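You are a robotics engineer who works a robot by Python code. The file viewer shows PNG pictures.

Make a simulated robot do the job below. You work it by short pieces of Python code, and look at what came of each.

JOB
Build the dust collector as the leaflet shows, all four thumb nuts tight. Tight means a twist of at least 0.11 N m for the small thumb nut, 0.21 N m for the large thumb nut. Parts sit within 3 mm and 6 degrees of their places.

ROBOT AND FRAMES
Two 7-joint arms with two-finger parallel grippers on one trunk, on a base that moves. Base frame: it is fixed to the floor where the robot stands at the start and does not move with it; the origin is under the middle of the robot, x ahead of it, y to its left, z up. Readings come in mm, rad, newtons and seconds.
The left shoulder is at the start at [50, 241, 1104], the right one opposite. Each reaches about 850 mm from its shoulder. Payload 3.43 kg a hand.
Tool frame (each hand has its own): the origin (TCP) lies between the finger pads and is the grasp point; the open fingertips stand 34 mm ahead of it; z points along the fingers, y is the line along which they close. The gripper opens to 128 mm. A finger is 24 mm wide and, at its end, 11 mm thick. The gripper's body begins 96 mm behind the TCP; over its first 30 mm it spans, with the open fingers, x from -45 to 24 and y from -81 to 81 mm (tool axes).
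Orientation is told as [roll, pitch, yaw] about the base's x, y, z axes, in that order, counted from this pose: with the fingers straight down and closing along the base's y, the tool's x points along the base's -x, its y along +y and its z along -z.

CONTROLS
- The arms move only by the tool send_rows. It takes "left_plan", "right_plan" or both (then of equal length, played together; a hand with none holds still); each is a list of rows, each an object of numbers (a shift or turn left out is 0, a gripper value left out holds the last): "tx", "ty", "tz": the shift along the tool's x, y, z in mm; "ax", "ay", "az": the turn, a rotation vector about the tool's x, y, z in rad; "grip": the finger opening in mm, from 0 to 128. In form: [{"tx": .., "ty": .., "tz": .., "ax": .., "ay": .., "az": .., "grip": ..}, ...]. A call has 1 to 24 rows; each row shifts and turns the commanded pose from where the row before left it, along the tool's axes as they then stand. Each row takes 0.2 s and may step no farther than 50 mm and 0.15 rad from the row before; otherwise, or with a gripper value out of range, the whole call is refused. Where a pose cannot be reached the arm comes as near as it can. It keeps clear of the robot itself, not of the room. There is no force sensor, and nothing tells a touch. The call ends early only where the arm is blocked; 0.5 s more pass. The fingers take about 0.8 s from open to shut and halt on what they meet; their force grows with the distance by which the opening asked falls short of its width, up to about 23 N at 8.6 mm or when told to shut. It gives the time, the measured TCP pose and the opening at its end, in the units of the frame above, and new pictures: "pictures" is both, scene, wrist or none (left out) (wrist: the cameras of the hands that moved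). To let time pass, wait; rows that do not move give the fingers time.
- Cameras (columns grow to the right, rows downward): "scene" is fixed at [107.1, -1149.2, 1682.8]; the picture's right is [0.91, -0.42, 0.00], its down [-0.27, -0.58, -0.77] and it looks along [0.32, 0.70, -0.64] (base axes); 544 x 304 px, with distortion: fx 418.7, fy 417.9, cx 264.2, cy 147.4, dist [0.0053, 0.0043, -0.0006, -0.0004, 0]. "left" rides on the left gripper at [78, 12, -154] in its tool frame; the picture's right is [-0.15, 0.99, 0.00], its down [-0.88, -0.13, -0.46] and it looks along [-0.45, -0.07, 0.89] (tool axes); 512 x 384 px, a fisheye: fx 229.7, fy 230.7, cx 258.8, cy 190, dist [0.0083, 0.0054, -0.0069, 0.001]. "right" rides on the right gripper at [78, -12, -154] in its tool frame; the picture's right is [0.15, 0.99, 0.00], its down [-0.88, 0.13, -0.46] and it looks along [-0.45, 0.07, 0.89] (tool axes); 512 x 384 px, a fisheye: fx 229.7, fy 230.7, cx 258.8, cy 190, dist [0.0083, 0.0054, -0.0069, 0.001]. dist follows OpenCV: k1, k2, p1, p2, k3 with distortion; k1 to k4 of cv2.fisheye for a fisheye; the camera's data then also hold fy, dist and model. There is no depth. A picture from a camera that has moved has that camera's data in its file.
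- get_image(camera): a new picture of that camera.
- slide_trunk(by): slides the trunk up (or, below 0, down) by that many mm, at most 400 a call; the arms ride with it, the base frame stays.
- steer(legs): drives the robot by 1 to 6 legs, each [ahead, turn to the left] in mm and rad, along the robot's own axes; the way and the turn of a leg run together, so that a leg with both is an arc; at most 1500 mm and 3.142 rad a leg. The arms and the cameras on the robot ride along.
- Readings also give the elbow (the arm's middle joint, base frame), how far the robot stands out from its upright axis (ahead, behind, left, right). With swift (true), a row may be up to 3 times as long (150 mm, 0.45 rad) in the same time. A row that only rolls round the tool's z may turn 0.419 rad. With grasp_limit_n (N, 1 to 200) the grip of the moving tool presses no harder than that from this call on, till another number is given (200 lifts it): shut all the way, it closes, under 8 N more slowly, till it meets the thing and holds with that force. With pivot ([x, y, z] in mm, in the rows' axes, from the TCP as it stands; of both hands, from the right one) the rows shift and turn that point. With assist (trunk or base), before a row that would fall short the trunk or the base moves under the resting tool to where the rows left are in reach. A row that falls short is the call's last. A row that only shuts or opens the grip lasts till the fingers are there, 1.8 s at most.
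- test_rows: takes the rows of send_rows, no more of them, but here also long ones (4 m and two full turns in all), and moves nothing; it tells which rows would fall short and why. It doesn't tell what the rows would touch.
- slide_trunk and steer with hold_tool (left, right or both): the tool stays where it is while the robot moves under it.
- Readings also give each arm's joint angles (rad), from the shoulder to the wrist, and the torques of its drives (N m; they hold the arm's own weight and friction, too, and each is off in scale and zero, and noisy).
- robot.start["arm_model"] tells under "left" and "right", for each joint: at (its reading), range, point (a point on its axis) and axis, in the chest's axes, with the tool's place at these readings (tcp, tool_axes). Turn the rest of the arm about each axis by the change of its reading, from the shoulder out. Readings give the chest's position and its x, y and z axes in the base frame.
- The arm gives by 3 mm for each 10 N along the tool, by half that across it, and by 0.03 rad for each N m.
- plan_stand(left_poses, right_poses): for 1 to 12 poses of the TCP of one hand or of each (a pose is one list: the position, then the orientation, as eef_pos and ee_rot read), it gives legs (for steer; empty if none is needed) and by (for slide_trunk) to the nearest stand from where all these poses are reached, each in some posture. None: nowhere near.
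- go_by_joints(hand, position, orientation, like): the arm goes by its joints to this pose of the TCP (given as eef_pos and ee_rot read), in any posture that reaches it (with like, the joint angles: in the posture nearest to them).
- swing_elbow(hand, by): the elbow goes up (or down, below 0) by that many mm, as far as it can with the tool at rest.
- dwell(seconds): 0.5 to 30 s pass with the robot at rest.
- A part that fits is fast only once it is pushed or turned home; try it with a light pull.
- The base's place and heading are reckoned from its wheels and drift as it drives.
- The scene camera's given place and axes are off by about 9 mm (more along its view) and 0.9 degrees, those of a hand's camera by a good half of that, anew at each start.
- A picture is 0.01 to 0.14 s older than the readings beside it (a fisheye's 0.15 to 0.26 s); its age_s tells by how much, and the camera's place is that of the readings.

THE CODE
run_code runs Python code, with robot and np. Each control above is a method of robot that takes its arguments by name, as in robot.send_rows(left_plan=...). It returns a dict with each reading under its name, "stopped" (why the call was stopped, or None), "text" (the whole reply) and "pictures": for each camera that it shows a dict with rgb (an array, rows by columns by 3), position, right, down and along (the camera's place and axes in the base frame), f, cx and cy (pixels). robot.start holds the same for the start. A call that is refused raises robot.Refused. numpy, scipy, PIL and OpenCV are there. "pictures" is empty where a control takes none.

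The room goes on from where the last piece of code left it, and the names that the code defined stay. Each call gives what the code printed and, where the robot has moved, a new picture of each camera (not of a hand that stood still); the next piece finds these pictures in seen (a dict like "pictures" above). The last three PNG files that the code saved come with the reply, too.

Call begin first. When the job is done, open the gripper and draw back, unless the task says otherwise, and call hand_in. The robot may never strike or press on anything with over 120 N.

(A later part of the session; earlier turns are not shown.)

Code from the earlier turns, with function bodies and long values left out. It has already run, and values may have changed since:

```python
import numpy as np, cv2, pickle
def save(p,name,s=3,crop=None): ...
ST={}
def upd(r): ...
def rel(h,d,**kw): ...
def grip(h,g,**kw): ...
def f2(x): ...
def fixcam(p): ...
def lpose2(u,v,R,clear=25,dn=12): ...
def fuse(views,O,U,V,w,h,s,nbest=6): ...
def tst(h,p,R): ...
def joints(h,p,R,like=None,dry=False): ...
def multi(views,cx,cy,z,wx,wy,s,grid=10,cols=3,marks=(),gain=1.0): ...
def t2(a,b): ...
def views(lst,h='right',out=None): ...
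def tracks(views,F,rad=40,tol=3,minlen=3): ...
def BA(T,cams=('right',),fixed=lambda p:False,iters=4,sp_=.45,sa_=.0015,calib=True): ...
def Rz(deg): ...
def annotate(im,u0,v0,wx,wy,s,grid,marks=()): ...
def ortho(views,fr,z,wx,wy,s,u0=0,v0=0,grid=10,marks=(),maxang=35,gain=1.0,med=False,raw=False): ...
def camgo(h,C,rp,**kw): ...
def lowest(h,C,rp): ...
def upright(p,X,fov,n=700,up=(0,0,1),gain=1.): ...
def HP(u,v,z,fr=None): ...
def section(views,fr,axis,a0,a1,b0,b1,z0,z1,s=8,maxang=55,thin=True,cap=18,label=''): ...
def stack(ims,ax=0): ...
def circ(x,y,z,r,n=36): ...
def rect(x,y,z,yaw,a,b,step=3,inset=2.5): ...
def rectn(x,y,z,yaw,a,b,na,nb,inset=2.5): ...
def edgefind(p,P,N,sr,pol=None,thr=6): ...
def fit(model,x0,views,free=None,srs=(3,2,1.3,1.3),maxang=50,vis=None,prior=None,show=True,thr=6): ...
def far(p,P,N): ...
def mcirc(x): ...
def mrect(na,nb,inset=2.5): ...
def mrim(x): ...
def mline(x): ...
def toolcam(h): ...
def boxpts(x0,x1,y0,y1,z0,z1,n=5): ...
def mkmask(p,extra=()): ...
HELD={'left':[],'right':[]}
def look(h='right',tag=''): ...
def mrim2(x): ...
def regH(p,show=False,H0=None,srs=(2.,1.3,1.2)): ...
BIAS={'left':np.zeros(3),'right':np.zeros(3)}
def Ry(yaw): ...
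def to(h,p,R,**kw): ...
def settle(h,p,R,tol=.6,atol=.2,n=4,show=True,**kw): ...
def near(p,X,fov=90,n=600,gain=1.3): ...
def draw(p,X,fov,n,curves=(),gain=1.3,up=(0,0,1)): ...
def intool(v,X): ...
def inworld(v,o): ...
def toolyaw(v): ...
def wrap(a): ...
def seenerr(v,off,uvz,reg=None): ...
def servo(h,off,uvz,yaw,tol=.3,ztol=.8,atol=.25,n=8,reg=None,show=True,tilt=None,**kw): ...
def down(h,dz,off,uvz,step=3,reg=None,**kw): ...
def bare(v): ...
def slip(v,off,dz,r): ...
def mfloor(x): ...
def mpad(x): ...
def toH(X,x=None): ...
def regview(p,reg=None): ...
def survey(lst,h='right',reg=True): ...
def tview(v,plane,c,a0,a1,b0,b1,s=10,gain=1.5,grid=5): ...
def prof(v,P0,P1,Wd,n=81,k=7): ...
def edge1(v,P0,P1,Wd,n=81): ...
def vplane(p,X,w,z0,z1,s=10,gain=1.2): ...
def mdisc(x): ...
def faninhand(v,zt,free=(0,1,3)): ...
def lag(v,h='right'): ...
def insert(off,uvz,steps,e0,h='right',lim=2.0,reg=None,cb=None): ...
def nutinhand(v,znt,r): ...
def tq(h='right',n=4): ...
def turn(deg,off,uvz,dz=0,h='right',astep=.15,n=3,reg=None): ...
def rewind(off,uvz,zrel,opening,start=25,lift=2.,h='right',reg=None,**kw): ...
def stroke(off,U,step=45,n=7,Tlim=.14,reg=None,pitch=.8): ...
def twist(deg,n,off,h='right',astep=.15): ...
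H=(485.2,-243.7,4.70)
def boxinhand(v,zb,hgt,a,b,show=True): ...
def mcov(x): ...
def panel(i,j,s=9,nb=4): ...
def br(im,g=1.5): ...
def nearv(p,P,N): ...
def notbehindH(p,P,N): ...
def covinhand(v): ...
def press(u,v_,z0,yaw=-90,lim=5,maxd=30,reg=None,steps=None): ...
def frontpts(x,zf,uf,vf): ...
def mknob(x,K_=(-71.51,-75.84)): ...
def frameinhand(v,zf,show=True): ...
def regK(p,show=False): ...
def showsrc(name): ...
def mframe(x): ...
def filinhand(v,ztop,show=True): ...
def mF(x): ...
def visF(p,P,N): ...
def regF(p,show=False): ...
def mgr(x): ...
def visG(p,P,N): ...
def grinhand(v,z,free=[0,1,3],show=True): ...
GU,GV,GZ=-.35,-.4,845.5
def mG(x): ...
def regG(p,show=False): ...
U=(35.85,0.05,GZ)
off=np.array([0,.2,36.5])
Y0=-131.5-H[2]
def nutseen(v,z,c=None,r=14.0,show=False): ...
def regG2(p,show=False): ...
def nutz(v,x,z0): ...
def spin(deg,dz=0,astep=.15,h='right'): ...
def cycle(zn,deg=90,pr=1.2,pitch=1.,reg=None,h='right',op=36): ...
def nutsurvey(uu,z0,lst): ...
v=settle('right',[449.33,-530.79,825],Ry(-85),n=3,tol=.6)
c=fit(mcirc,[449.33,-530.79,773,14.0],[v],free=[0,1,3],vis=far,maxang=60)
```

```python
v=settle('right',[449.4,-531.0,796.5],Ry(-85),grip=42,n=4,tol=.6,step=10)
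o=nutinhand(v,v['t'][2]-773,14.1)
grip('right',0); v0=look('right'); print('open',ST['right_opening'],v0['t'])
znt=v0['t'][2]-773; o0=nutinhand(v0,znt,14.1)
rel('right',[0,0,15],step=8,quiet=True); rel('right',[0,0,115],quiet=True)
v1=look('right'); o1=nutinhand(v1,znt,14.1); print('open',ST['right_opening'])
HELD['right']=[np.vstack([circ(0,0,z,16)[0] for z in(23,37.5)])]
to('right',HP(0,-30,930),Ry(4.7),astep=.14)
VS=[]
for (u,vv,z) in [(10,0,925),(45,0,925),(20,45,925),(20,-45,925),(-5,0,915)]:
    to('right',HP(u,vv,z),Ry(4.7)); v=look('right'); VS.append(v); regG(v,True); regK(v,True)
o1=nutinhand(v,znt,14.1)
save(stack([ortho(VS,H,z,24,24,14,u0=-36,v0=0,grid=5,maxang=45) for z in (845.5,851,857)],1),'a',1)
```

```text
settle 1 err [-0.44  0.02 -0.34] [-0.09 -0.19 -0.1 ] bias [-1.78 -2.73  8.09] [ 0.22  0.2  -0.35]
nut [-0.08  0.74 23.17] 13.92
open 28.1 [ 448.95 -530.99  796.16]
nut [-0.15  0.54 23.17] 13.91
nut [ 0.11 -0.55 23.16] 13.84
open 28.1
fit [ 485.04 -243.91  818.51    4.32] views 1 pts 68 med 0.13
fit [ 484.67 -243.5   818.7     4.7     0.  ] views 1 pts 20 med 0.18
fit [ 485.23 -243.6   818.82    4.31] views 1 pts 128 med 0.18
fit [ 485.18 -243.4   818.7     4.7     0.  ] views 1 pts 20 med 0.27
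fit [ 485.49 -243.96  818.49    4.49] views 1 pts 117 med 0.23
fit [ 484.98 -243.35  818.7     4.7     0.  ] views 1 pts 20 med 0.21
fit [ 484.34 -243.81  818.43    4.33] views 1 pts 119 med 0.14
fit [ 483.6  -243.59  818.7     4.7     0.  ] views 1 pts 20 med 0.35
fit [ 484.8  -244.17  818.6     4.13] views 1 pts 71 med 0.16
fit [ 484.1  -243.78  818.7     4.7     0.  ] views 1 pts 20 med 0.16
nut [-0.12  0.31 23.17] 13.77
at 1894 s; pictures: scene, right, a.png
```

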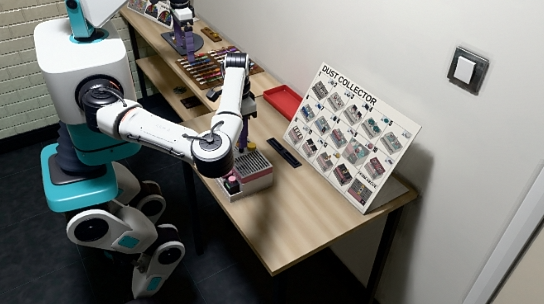

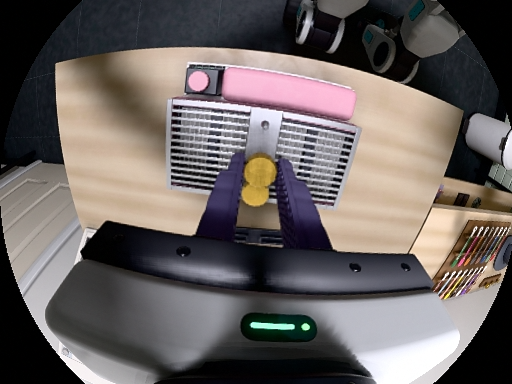

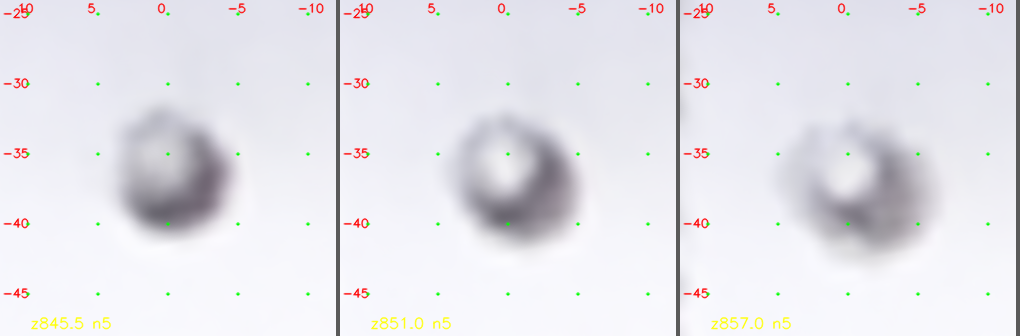

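```python
off=np.array([-.12,.25,36.2]); U=(-35.8,0.1,GZ)
to('right',HP(-36,0,915),Ry(4.7))
v=servo('right',off,(U[0],U[1],872),Y0,reg=regG2,n=3,tol=.6,step=10,astep=.14)
regG(v,True); regG2(v,True)
v=servo('right',off,(U[0],U[1],859),Y0,reg=regG2,n=7,tol=.35,step=5)
e0=seenerr(v,off,U,regG2)[0][2]
v=insert(off,U,[1.5,1.5,1.5,2,2,1.5,1.5,1.5],e0,reg=regG2,lim=1.6)
o1=nutinhand(v,znt,14.1); print(tq())
save(tview(v,'z',znt,-45,45,-30,55,8,1.),'a',1)
```

```text
servo 2 err [-0.18  0.45  0.66] [ 0.11 -0.11  0.15] H [ 0.55 -0.15  0.76 -0.29] bias [-0.61 -2.66  9.67]
fit [ 485.73 -243.84  819.48    4.41] views 1 pts 109 med 0.15
fit [ 485.75 -243.85  819.46    4.41] views 1 pts 109 med 0.15
servo 6 err [-0.17 -0.3  -0.02] [ 0.11 -0.17  0.19] H [ 0.75 -1.39  0.06 -0.24] bias [-0.38 -2.75  9.67]
down 1.5: part-target [-0.14 -0.17 12.34] lag [ 0.69 -1.11  0.59] H [ 0.89 -1.07  0.25 -0.31] open 28.1
down 1.5: part-target [-0.22 -0.09 11.2 ] lag [ 1.   -1.41  0.55] H [ 1.31 -1.47 -0.15 -0.29] open 28.1
down 1.5: part-target [-0.13 -0.23  9.26] lag [ 0.56 -0.39  1.  ] H [ 0.79 -0.27  0.73 -0.31] open 28.1
down 2.0: part-target [ 0.01 -0.35  7.23] lag [ 0.24 -1.31  0.44] H [ 0.28 -1.08  0.21 -0.29] open 28.1
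down 2.0: part-target [-0.32  0.02  5.26] lag [ 0.36 -0.54  0.06] H [ 0.74 -0.65 -0.2  -0.22] open 28.1
down 1.5: part-target [-0.36  0.1   5.37] lag [ 0.29 -0.54  1.55] H [ 0.72 -0.74 -0.31 -0.22] open 28.1
contact: behind by 1.88 at 5.37
nut [ 0.57  1.16 23.17] 14.01
(np.float64(0.07250000000000001), np.float64(0.022776083947860747))
at 1916 s; pictures: scene, right, a.png
```

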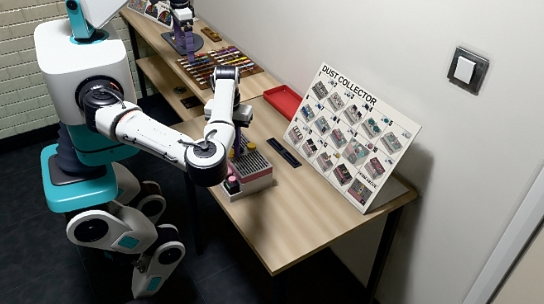

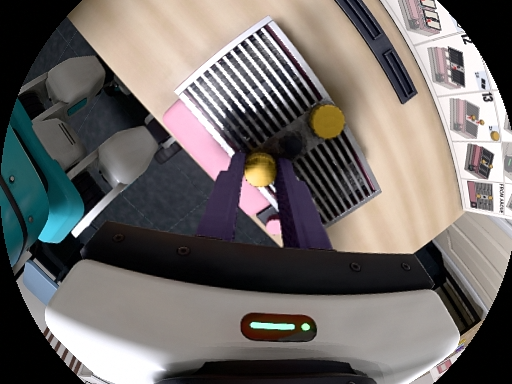

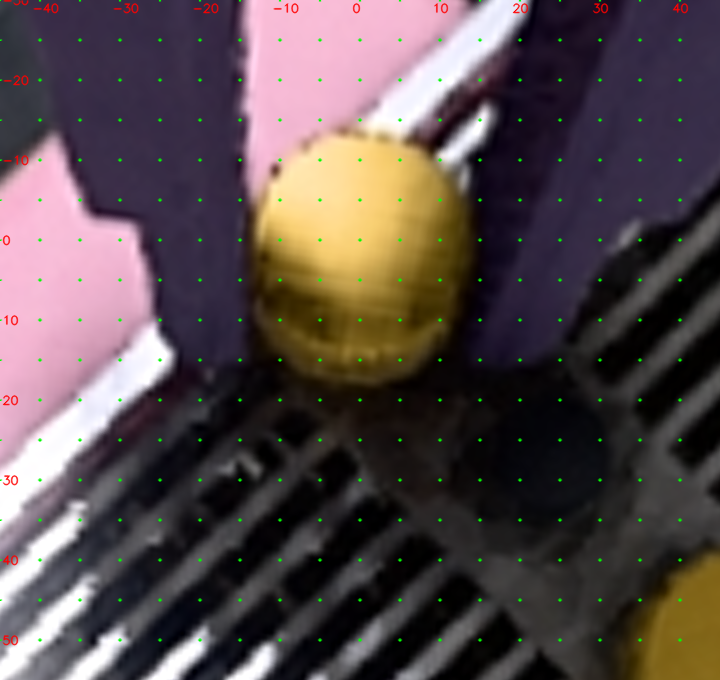

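```python
rel('right',[0,0,1.0],quiet=True,test=False); HELD['right']=[]
off=np.array([0,.2,36.3]); zn=4.8
for i in range(8):
    v,z,e,T,g=cycle(zn,reg=regG2); zn-=.27
    if T>.2 or max(g)-min(g)>.5: print('resists'); break
```

```text
open 28.1 28.1 28.1 T7 0.11 0.11 0.06 end [-0.17  0.05  4.75] | back [ 0.1  -0.09  4.75] nutz 4.24 [0.28 0.2 ] Hyaw -0.27
open 28.1 28.1 28.1 T7 0.08 0.12 0.09 end [-0.18 -0.09  4.34] | back [-0.12  0.12  4.7 ] nutz 4.04 [0.3  0.64] Hyaw -0.25
open 28.1 28.0 28.0 T7 0.08 0.1 0.06 end [-0.21 -0.04  4.34] | back [-0.42  0.34  4.64] nutz 3.95 [0.22 0.9 ] Hyaw -0.24
open 28.4 28.3 28.3 T7 0.08 0.08 0.05 end [-0.17 -0.09  4.07] | back [-0.35  0.3   4.69] nutz 3.58 [0.22 0.83] Hyaw -0.24
open 28.0 27.9 27.9 T7 0.08 0.14 0.09 end [-0.06 -0.16  4.28] | back [-0.43  0.43  4.62] nutz 2.52 [0.45 0.68] Hyaw -0.20
open 28.3 28.3 28.3 T7 0.12 0.12 0.08 end [-0.09 -0.19  4.21] | back [-0.48  0.16  5.05] nutz 2.67 [0.54 0.61] Hyaw -0.33
open 28.2 28.2 28.2 T7 0.11 0.08 0.01 end [-0.37  0.11  4.49] | back [ 0.32 -0.38  4.88] nutz 2.46 [ 0.36 -0.4 ] Hyaw -0.19
open 28.0 28.0 28.0 T7 0.13 0.03 0.01 end [-0.22 -0.01  4.4 ] | back [-0.24  0.42  4.28] nutz 2.29 [0.1  0.82] Hyaw -0.27
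at 1991 s; pictures: scene, right
```

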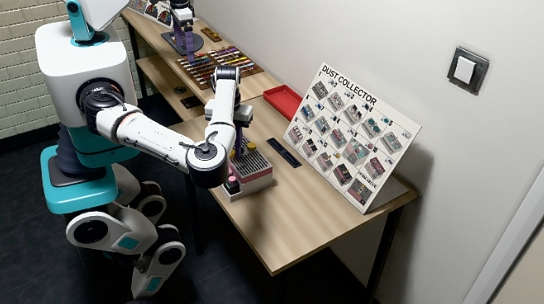

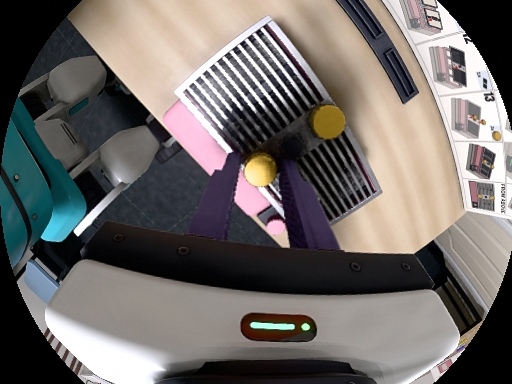

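```python
zn=2.2
for k in range(3):
    v=servo('right',off,(U[0],U[1],GZ+max(zn,.3)),Y0,tol=.5,ztol=.5,n=4,reg=regG2,step=5); done=False
    for i in range(4):
        v,z,e,T,g=cycle(zn,reg=regG2); zn-=.27
        if T>.2 or max(g)-min(g)>.5: print('resists'); done=True; break
    if done: break
```

```text
servo 2 err [0.32 0.36 0.07] [ 0.11 -0.16 -0.08] H [ 0.57 -1.36  0.33 -0.18] bias [-0.75 -2.18 11.93]
open 28.0 28.0 28.0 T7 0.11 0.11 0.05 end [ 0.12 -0.43  1.78] | back [ 0.79 -0.32  2.05] nutz 1.37 [ 0.01 -0.85] Hyaw -0.27
open 28.2 28.2 28.2 T7 0.11 0.11 0.08 end [ 0.13 -0.38  1.7 ] | back [ 1.23 -0.05  2.2 ] nutz 0.98 [-0.47 -1.33] Hyaw -0.24
open 28.3 28.3 28.3 T7 0.09 0.07 0.07 end [ 0.48 -0.78  1.45] | back [1.14 0.59 1.86] nutz 1.28 [-1.08 -0.32] Hyaw -0.30
open 28.1 28.1 28.1 T7 0.12 0.12 0.07 end [ 0.78 -1.03  1.41] | back [1.06 0.11 1.94] nutz 0.70 [-0.57 -0.78] Hyaw -0.20
servo 3 err [ 0.15  0.62 -0.22] [-0.18  0.04  0.01] H [ 0.19 -0.68 -0.06 -0.19] bias [ 0.76 -2.09 12.72]
open 28.0 28.1 28.1 T7 0.1 0.12 0.05 end [ 0.23 -0.42  0.49] | back [0.34 0.4  1.66] nutz 0.80 [-0.42  0.13] Hyaw -0.21
open 28.2 28.2 28.2 T7 0.12 0.09 0.08 end [ 0.12 -0.39  1.12] | back [0.71 0.48 0.95] nutz 0.07 [-0.52 -0.33] Hyaw -0.25
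open 28.0 28.0 28.0 T7 0.13 0.09 0.11 end [ 0.51 -0.76  0.27] | back [1.28 0.64 0.84] nutz -0.10 [-1.16 -0.98] Hyaw -0.24
open 27.9 27.9 28.1 T7 0.1 0.2 0.12 end [ 0.84 -1.16  0.15] | back [1.66 1.13 0.9 ] nutz 0.07 [-1.89 -0.48] Hyaw -0.25
servo 2 err [0.05 0.24 0.25] [-0.04  0.02 -0.07] H [ 0.18 -0.75  0.25 -0.21] bias [ 1.9  -1.04 13.76]
open 28.0 27.2 27.2 T7 0.29 0.29 0.17 end [ 0.21 -0.53 -0.47] | back [0.14 0.15 0.13] nutz 0.52 [-0.33  0.57] Hyaw -0.31
resists
at 2087 s; pictures: scene, right
```

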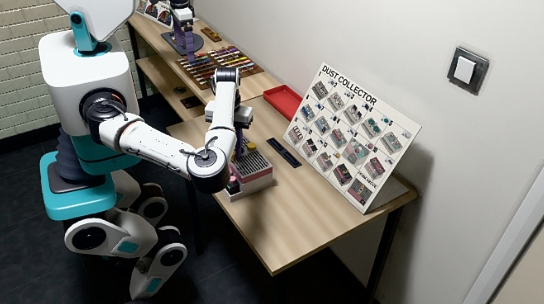

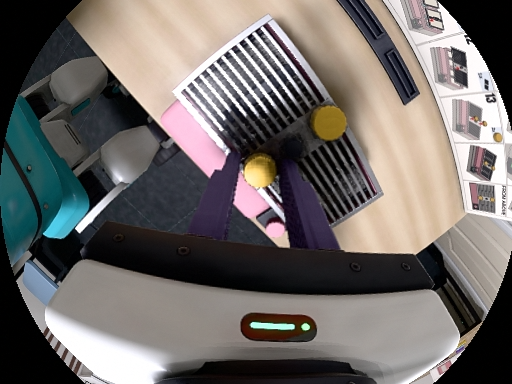

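```python
for k in range(2):
    v=servo('right',off,(U[0],U[1],GZ-.1),Y0+3,tol=.5,ztol=.6,n=4,reg=regG2,step=5)
    grip('right',0); print('open',ST['right_opening'],tq())
    out=twist(5,18,off)
    v=look('right'); print(seenerr(v,off,U,regG2),toolyaw(v))
    grip('right',36); robot.dwell(seconds=.5); spin(-90)
```

```text
servo 0 err [0.2  0.32 0.37] [ 0.13  0.05 -0.1 ] H [ 0.65 -1.48  0.19 -0.3 ] bias [ 1.9  -1.04 13.76]
open 27.0 (np.float64(0.022500000000000003), np.float64(0.014790199457749039))
T7 [0.32, 0.39, 0.41, 0.43, 0.42, 0.41, 0.44, 0.37, 0.34, 0.24, 0.23, 0.13, 0.17, 0.27, 0.38, 0.26, 0.28, 0.33]
open [27.1, 27.3, 27.3, 27.4, 27.4, 27.8, 27.8, 28.2, 28.2, 28.3, 28.1, 28.0, 27.4, 27.5, 27.2, 27.6, 27.8, 27.8]
(array([ 0.57, -0.93, -0.11]), array([ 485.32, -244.56,  819.22,    4.15,    0.  ])) 141.59488048940173
servo 1 err [-0.01 -0.45 -0.31] [ 0.2  -0.18 -0.08] H [ 1.25 -0.55 -0.89 -0.34] bias [ 2.29 -0.45 14.46]
open 27.9 (np.float64(0.04750000000000001), np.float64(0.014790199457749042))
T7 [0.24, 0.23, 0.18, 0.13, 0.16, 0.23, 0.18, 0.42, 0.34, 0.34, 0.31, 0.19, 0.11, -0.05, 0.29, 0.4, 0.3, 0.31]
open [28.1, 28.1, 28.1, 27.7, 27.7, 27.6, 27.2, 27.2, 27.7, 28.2, 28.3, 28.6, 27.8, 27.5, 27.0, 27.2, 27.8, 27.7]
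(array([ 0.68, -1.09, -0.57]), array([ 485.36, -244.49,  819.42,    4.  ,    0.  ])) 141.41726840314152
at 2124 s; pictures: scene, right
```

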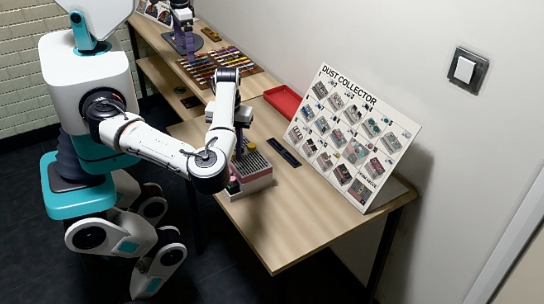

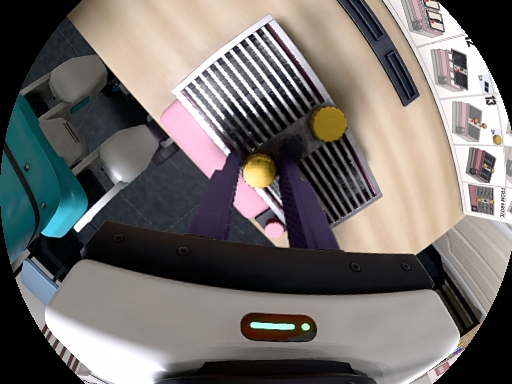

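```python
rel('right',[0,0,22],step=8,quiet=True,test=False); rel('right',[0,0,8],quiet=True)
U=(35.85,0.05,GZ)
v=servo('right',off,(U[0]+.3,U[1],GZ+24),Y0+3,tol=.6,n=4,reg=regG2)
v=servo('right',off,(U[0]+.3,U[1],GZ+.2),Y0+3,tol=.5,ztol=.6,n=4,reg=regG2,step=5); o=nutinhand(v,23.5,14.)
grip('right',0); print('open',ST['right_opening'],tq())
out=twist(5,18,off)
v=look('right'); print(seenerr(v,off,U,regG2),toolyaw(v))
grip('right',36); robot.dwell(seconds=.5)
rel('right',[0,0,22],step=8,quiet=True,test=False); rel('right',[0,0,20],quiet=True)
```

```text
servo 2 err [-0.22 -0.37 -0.24] [0.18 0.   0.1 ] H [ 0.41 -0.9   0.41 -0.34] bias [ 3.74 -0.8  12.38]
servo 3 err [-0.73 -0.31 -0.38] [ 0.13 -0.03 -0.07] H [ 0.84 -0.45  2.71 -0.17] bias [ 2.38 -0.89 11.96]
nut [ 1.3   0.99 23.5 ] 14.46
open 28.2 (np.float64(0.04), np.float64(0.01414213562373095))
T7 [0.15, -0.03, 0.2, 0.42, 0.28, 0.25, 0.14, 0.31, 0.23, 0.18, 0.2, 0.17, 0.22, 0.17, 0.36, 0.35, 0.33, 0.25]
open [28.1, 27.8, 27.2, 27.2, 27.8, 28.0, 28.1, 28.5, 28.5, 28.4, 27.6, 27.7, 27.4, 27.0, 27.1, 27.9, 28.4, 28.5]
(array([ 1.91, -1.11,  1.84]), array([ 485.79, -243.9 ,  817.71,    4.25,    0.  ])) 141.1272711404337
at 2150 s; pictures: scene, right
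```

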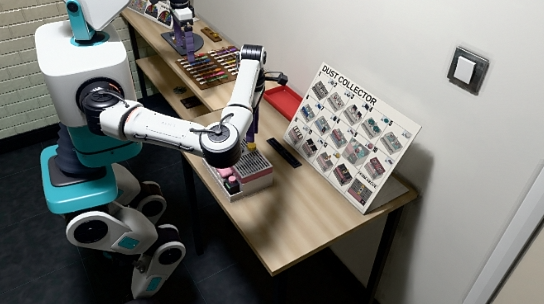

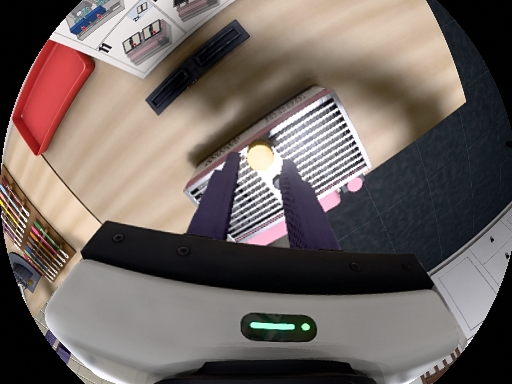

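```python
rel('right',[0,0,10],quiet=True)
V,W,c=nutsurvey(36,858.5,[(0,-50,930,-85),(0,50,930,-85),(-70,0,930,4.7),(0,70,930,4.7),(0,-70,930,4.7),(70,0,930,4.7),(110,0,930,4.7)])
c2=fit(mcirc,[*HP(-36,0,858.5),14.0],W,vis=far,maxang=62); print('front nut top',toH(c2[:3]),'over grille',round(c2[2]-GZ,2))
for v in V: regG(v,True)
save(ortho(W,H,845.5,210,240,4,u0=-15,maxang=45,med=True),'a',1)
```

```text
fit [ 520.91 -240.78  858.5    14.3 ] views 7 pts 124 med 0.31
nut top [ 35.83  -0.01 858.5 ] over grille 13.0
fit [ 484.97 -244.12  858.23    7.65] views 7 pts 159 med 0.21
knob top [ -0.26  -0.4  858.23] over grille 12.73
fit [ 449.49 -246.38  858.35   14.58] views 6 pts 122 med 0.37
front nut top [-35.81   0.25 858.35] over grille 12.85
fit [ 485.76 -244.6   818.63    4.22] views 1 pts 117 med 0.21
fit [ 485.23 -243.7   818.68    4.36] views 1 pts 35 med 0.14
fit [ 485.73 -244.    818.98    4.44] views 1 pts 53 med 0.2
fit [ 486.08 -244.68  818.11    4.23] views 1 pts 69 med 0.21
fit [ 485.72 -243.32  819.13    4.3 ] views 1 pts 68 med 0.12
fit [ 486.14 -244.06  818.76    4.39] views 1 pts 144 med 0.2
fit [ 485.28 -244.15  817.95    4.37] views 1 pts 117 med 0.13
at 2166 s; pictures: scene, right, a.png
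```

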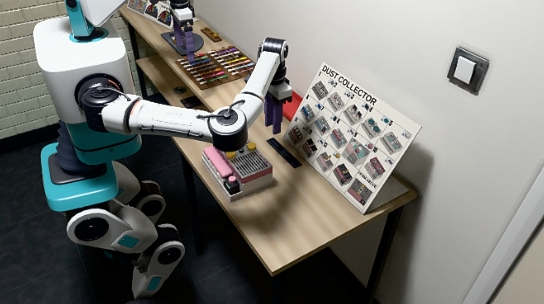

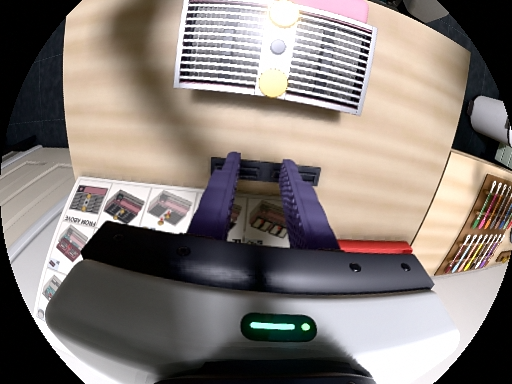

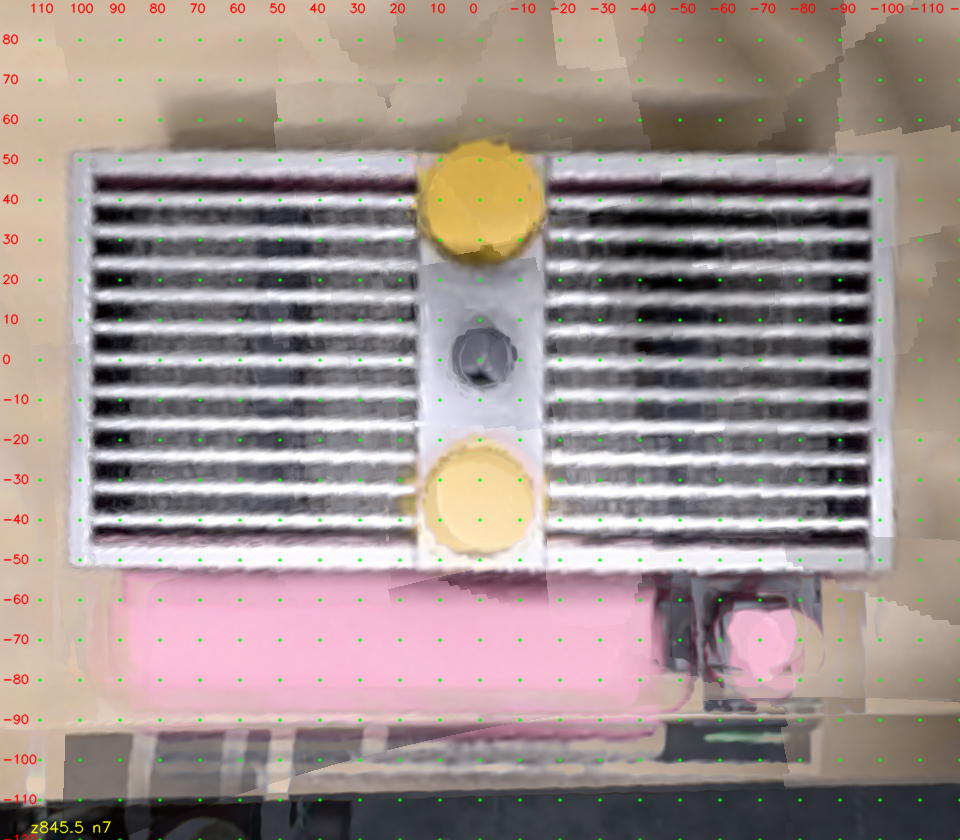

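```python
to('right',HP(60,-60,940),Ry(-40),astep=.14)
to('right',HP(40,-200,940),Ry(-85),astep=.14)
to('right',HP(0,-250,870),Ry(-85))
va=look('right')
to('right',HP(60,-200,940),Ry(-85))
to('right',HP(90,-150,950),Ry(-130),astep=.14)
vb=look('right')
save(draw(va,HP(-15,-90,815),(220,150),880,[],gain=1.1),'a',1)
from PIL import Image
Image.fromarray(vb['rgb']).crop((330,0,512,330)).rotate(90,expand=True).resize((1320,728),Image.LANCZOS).save('b.png')
```

```text
at 2175 s; pictures: scene, right, a.png, b.png
```

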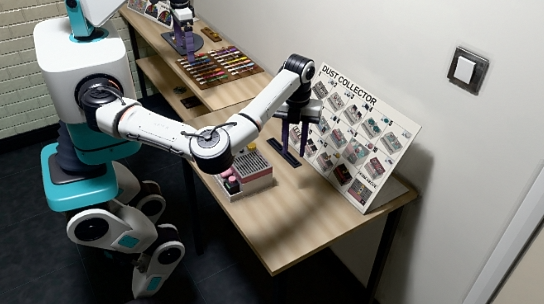

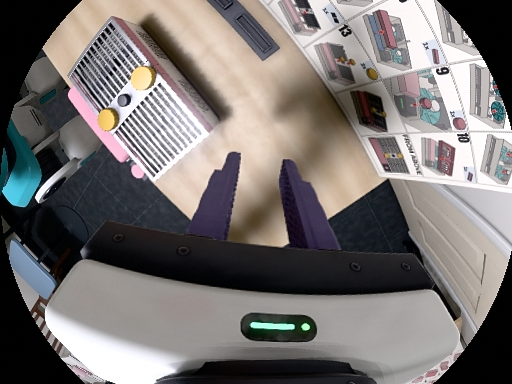

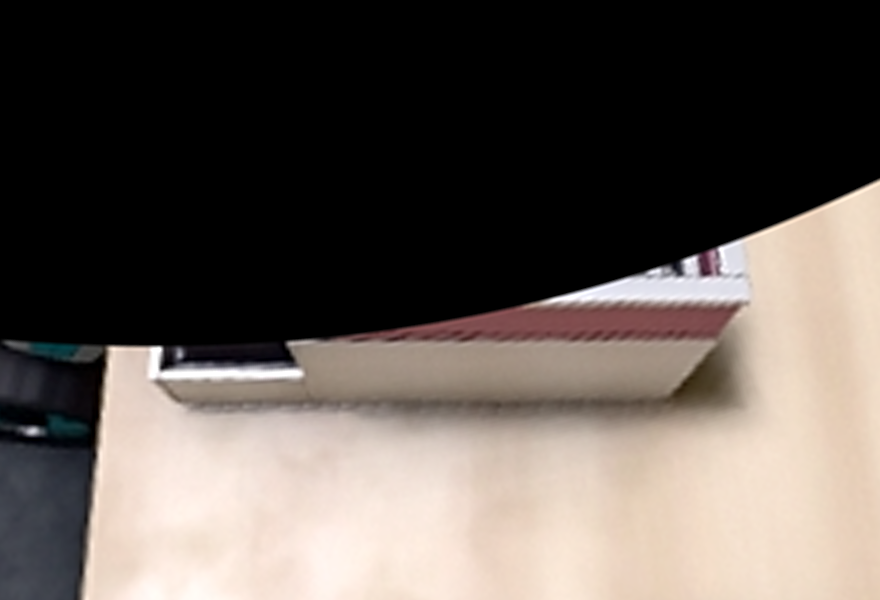

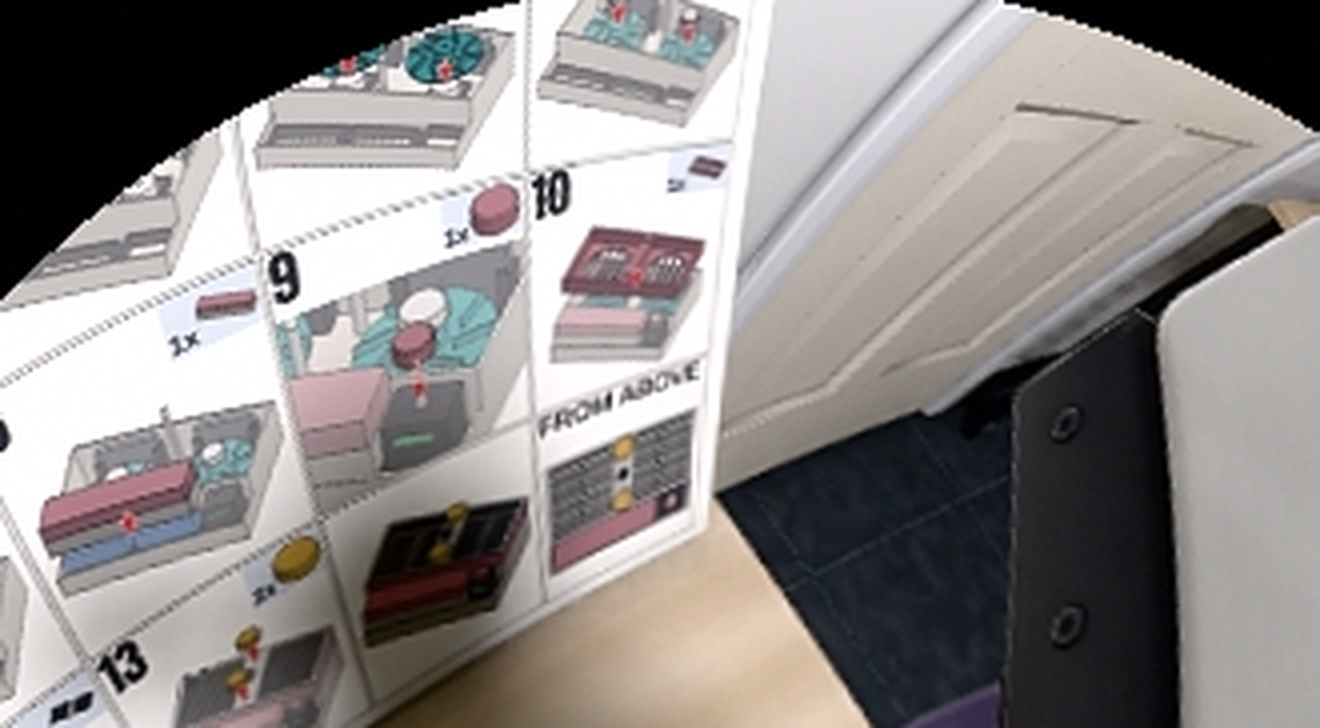

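```python
to('right',[500,-390,980],Ry(-85),astep=.14)
to('right',[400,-330,1010],Ry(0),astep=.14,grip=100)
upd(robot.dwell(seconds=3))
v=look('right'); regG2(v,True); regK(v,True)
save(draw(v,HP(-15,0,825),(280,210),1000,[],gain=1.1),'a',1)
s=robot.get_image(camera='scene')['pictures']['scene']['rgb']
s0=robot.start['pictures']['scene']['rgb']
Image.fromarray(np.vstack([s0,s])).resize((1088,1216),Image.LANCZOS).save('b.png')
print(ST['right_opening'],ST['left_opening'],ST.get('right_eef_pos'),ST.get('left_eef_pos'))
```

```text
fit [ 484.64 -243.69  819.57    4.18] views 1 pts 109 med 0.26
fit [ 485.19 -243.15  818.7     4.7     0.  ] views 1 pts 20 med 0.2
100.4 128.2 [400.3, -329.3, 1012.1] [471.3, 229.9, 999.5]
at 2182 s; pictures: scene, right, a.png, b.png
```

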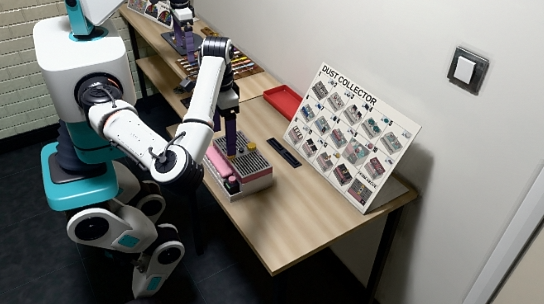

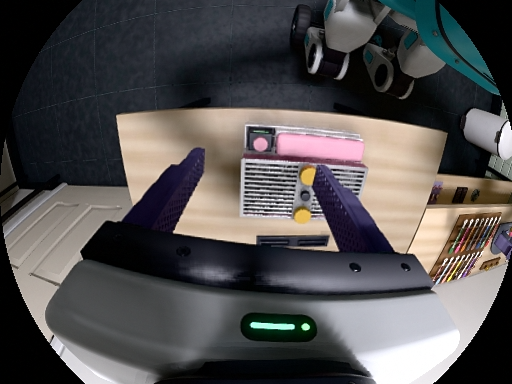

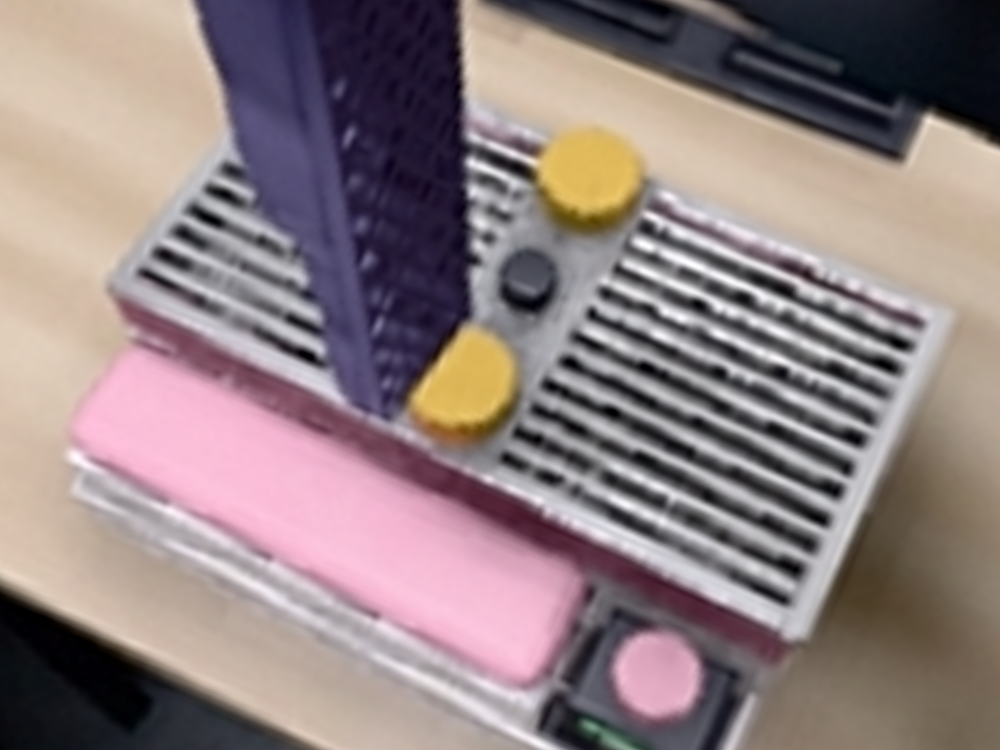

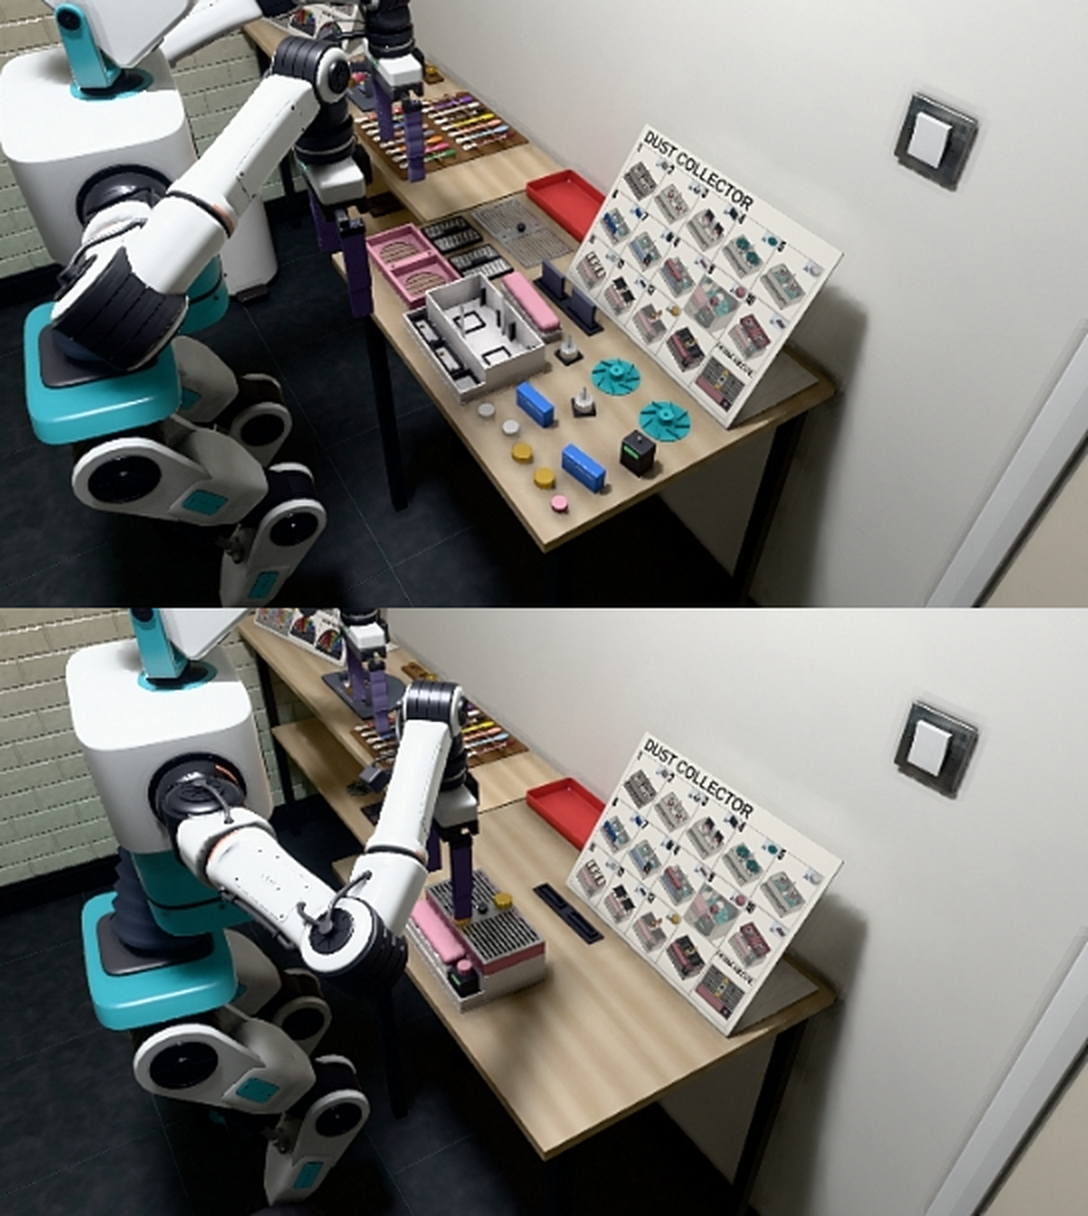

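```python
to('right',[400,-480,1040],Ry(0),grip=120); upd(robot.dwell(seconds=2)); print(ST['right_eef_pos'],ST['right_opening'])
```

```text
TEST right hand would fall short: row 5, 6 (row 5: joint 1, 6 at its end (1 is at the shoulder); short by 16.0 mm and 0.0 rad; another posture of the arm reaches the last pose; with assist the robot looks for a place from which the rows are in reach)
Traceback (most recent call last):
  File "code168", line 1, in <module>
    to('right',[400,-480,1040],Ry(0),grip=120); upd(robot.dwell(seconds=2)); print(ST['right_eef_pos'],ST['right_opening'])
    ~~^^^^^^^^^^^^^^^^^^^^^^^^^^^^^^^^^^^^^^^^
Stop: unreachable
at 2182 s; pictures: scene
```

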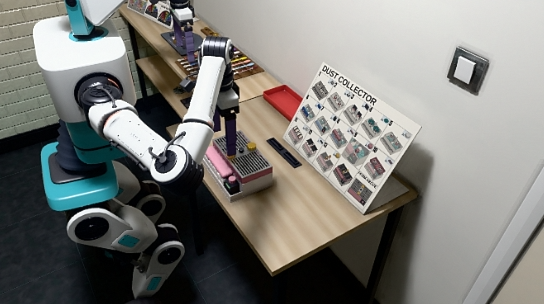

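```python
to('right',[470,-480,1020],Ry(0),grip=120); upd(robot.dwell(seconds=2)); print(ST['right_eef_pos'],ST['right_opening'])
```

```text
[468.1, -481.0, 1018.9] 120.5
at 2186 s; pictures: scene, right
```

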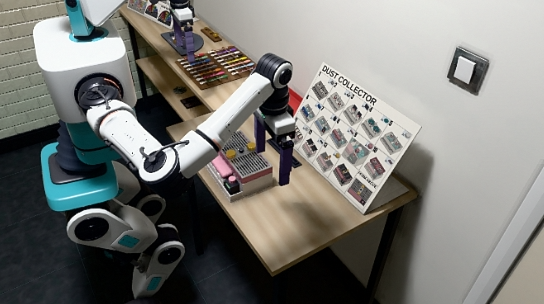

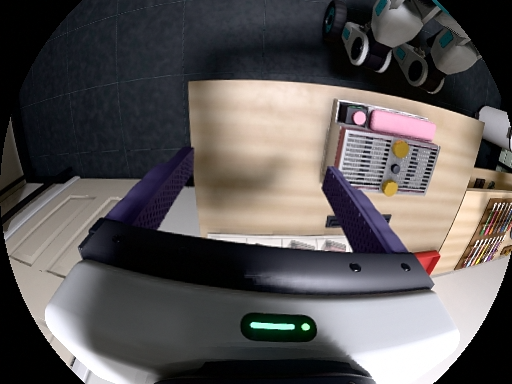

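Request:
hand_in()

```text
Handed in.
```

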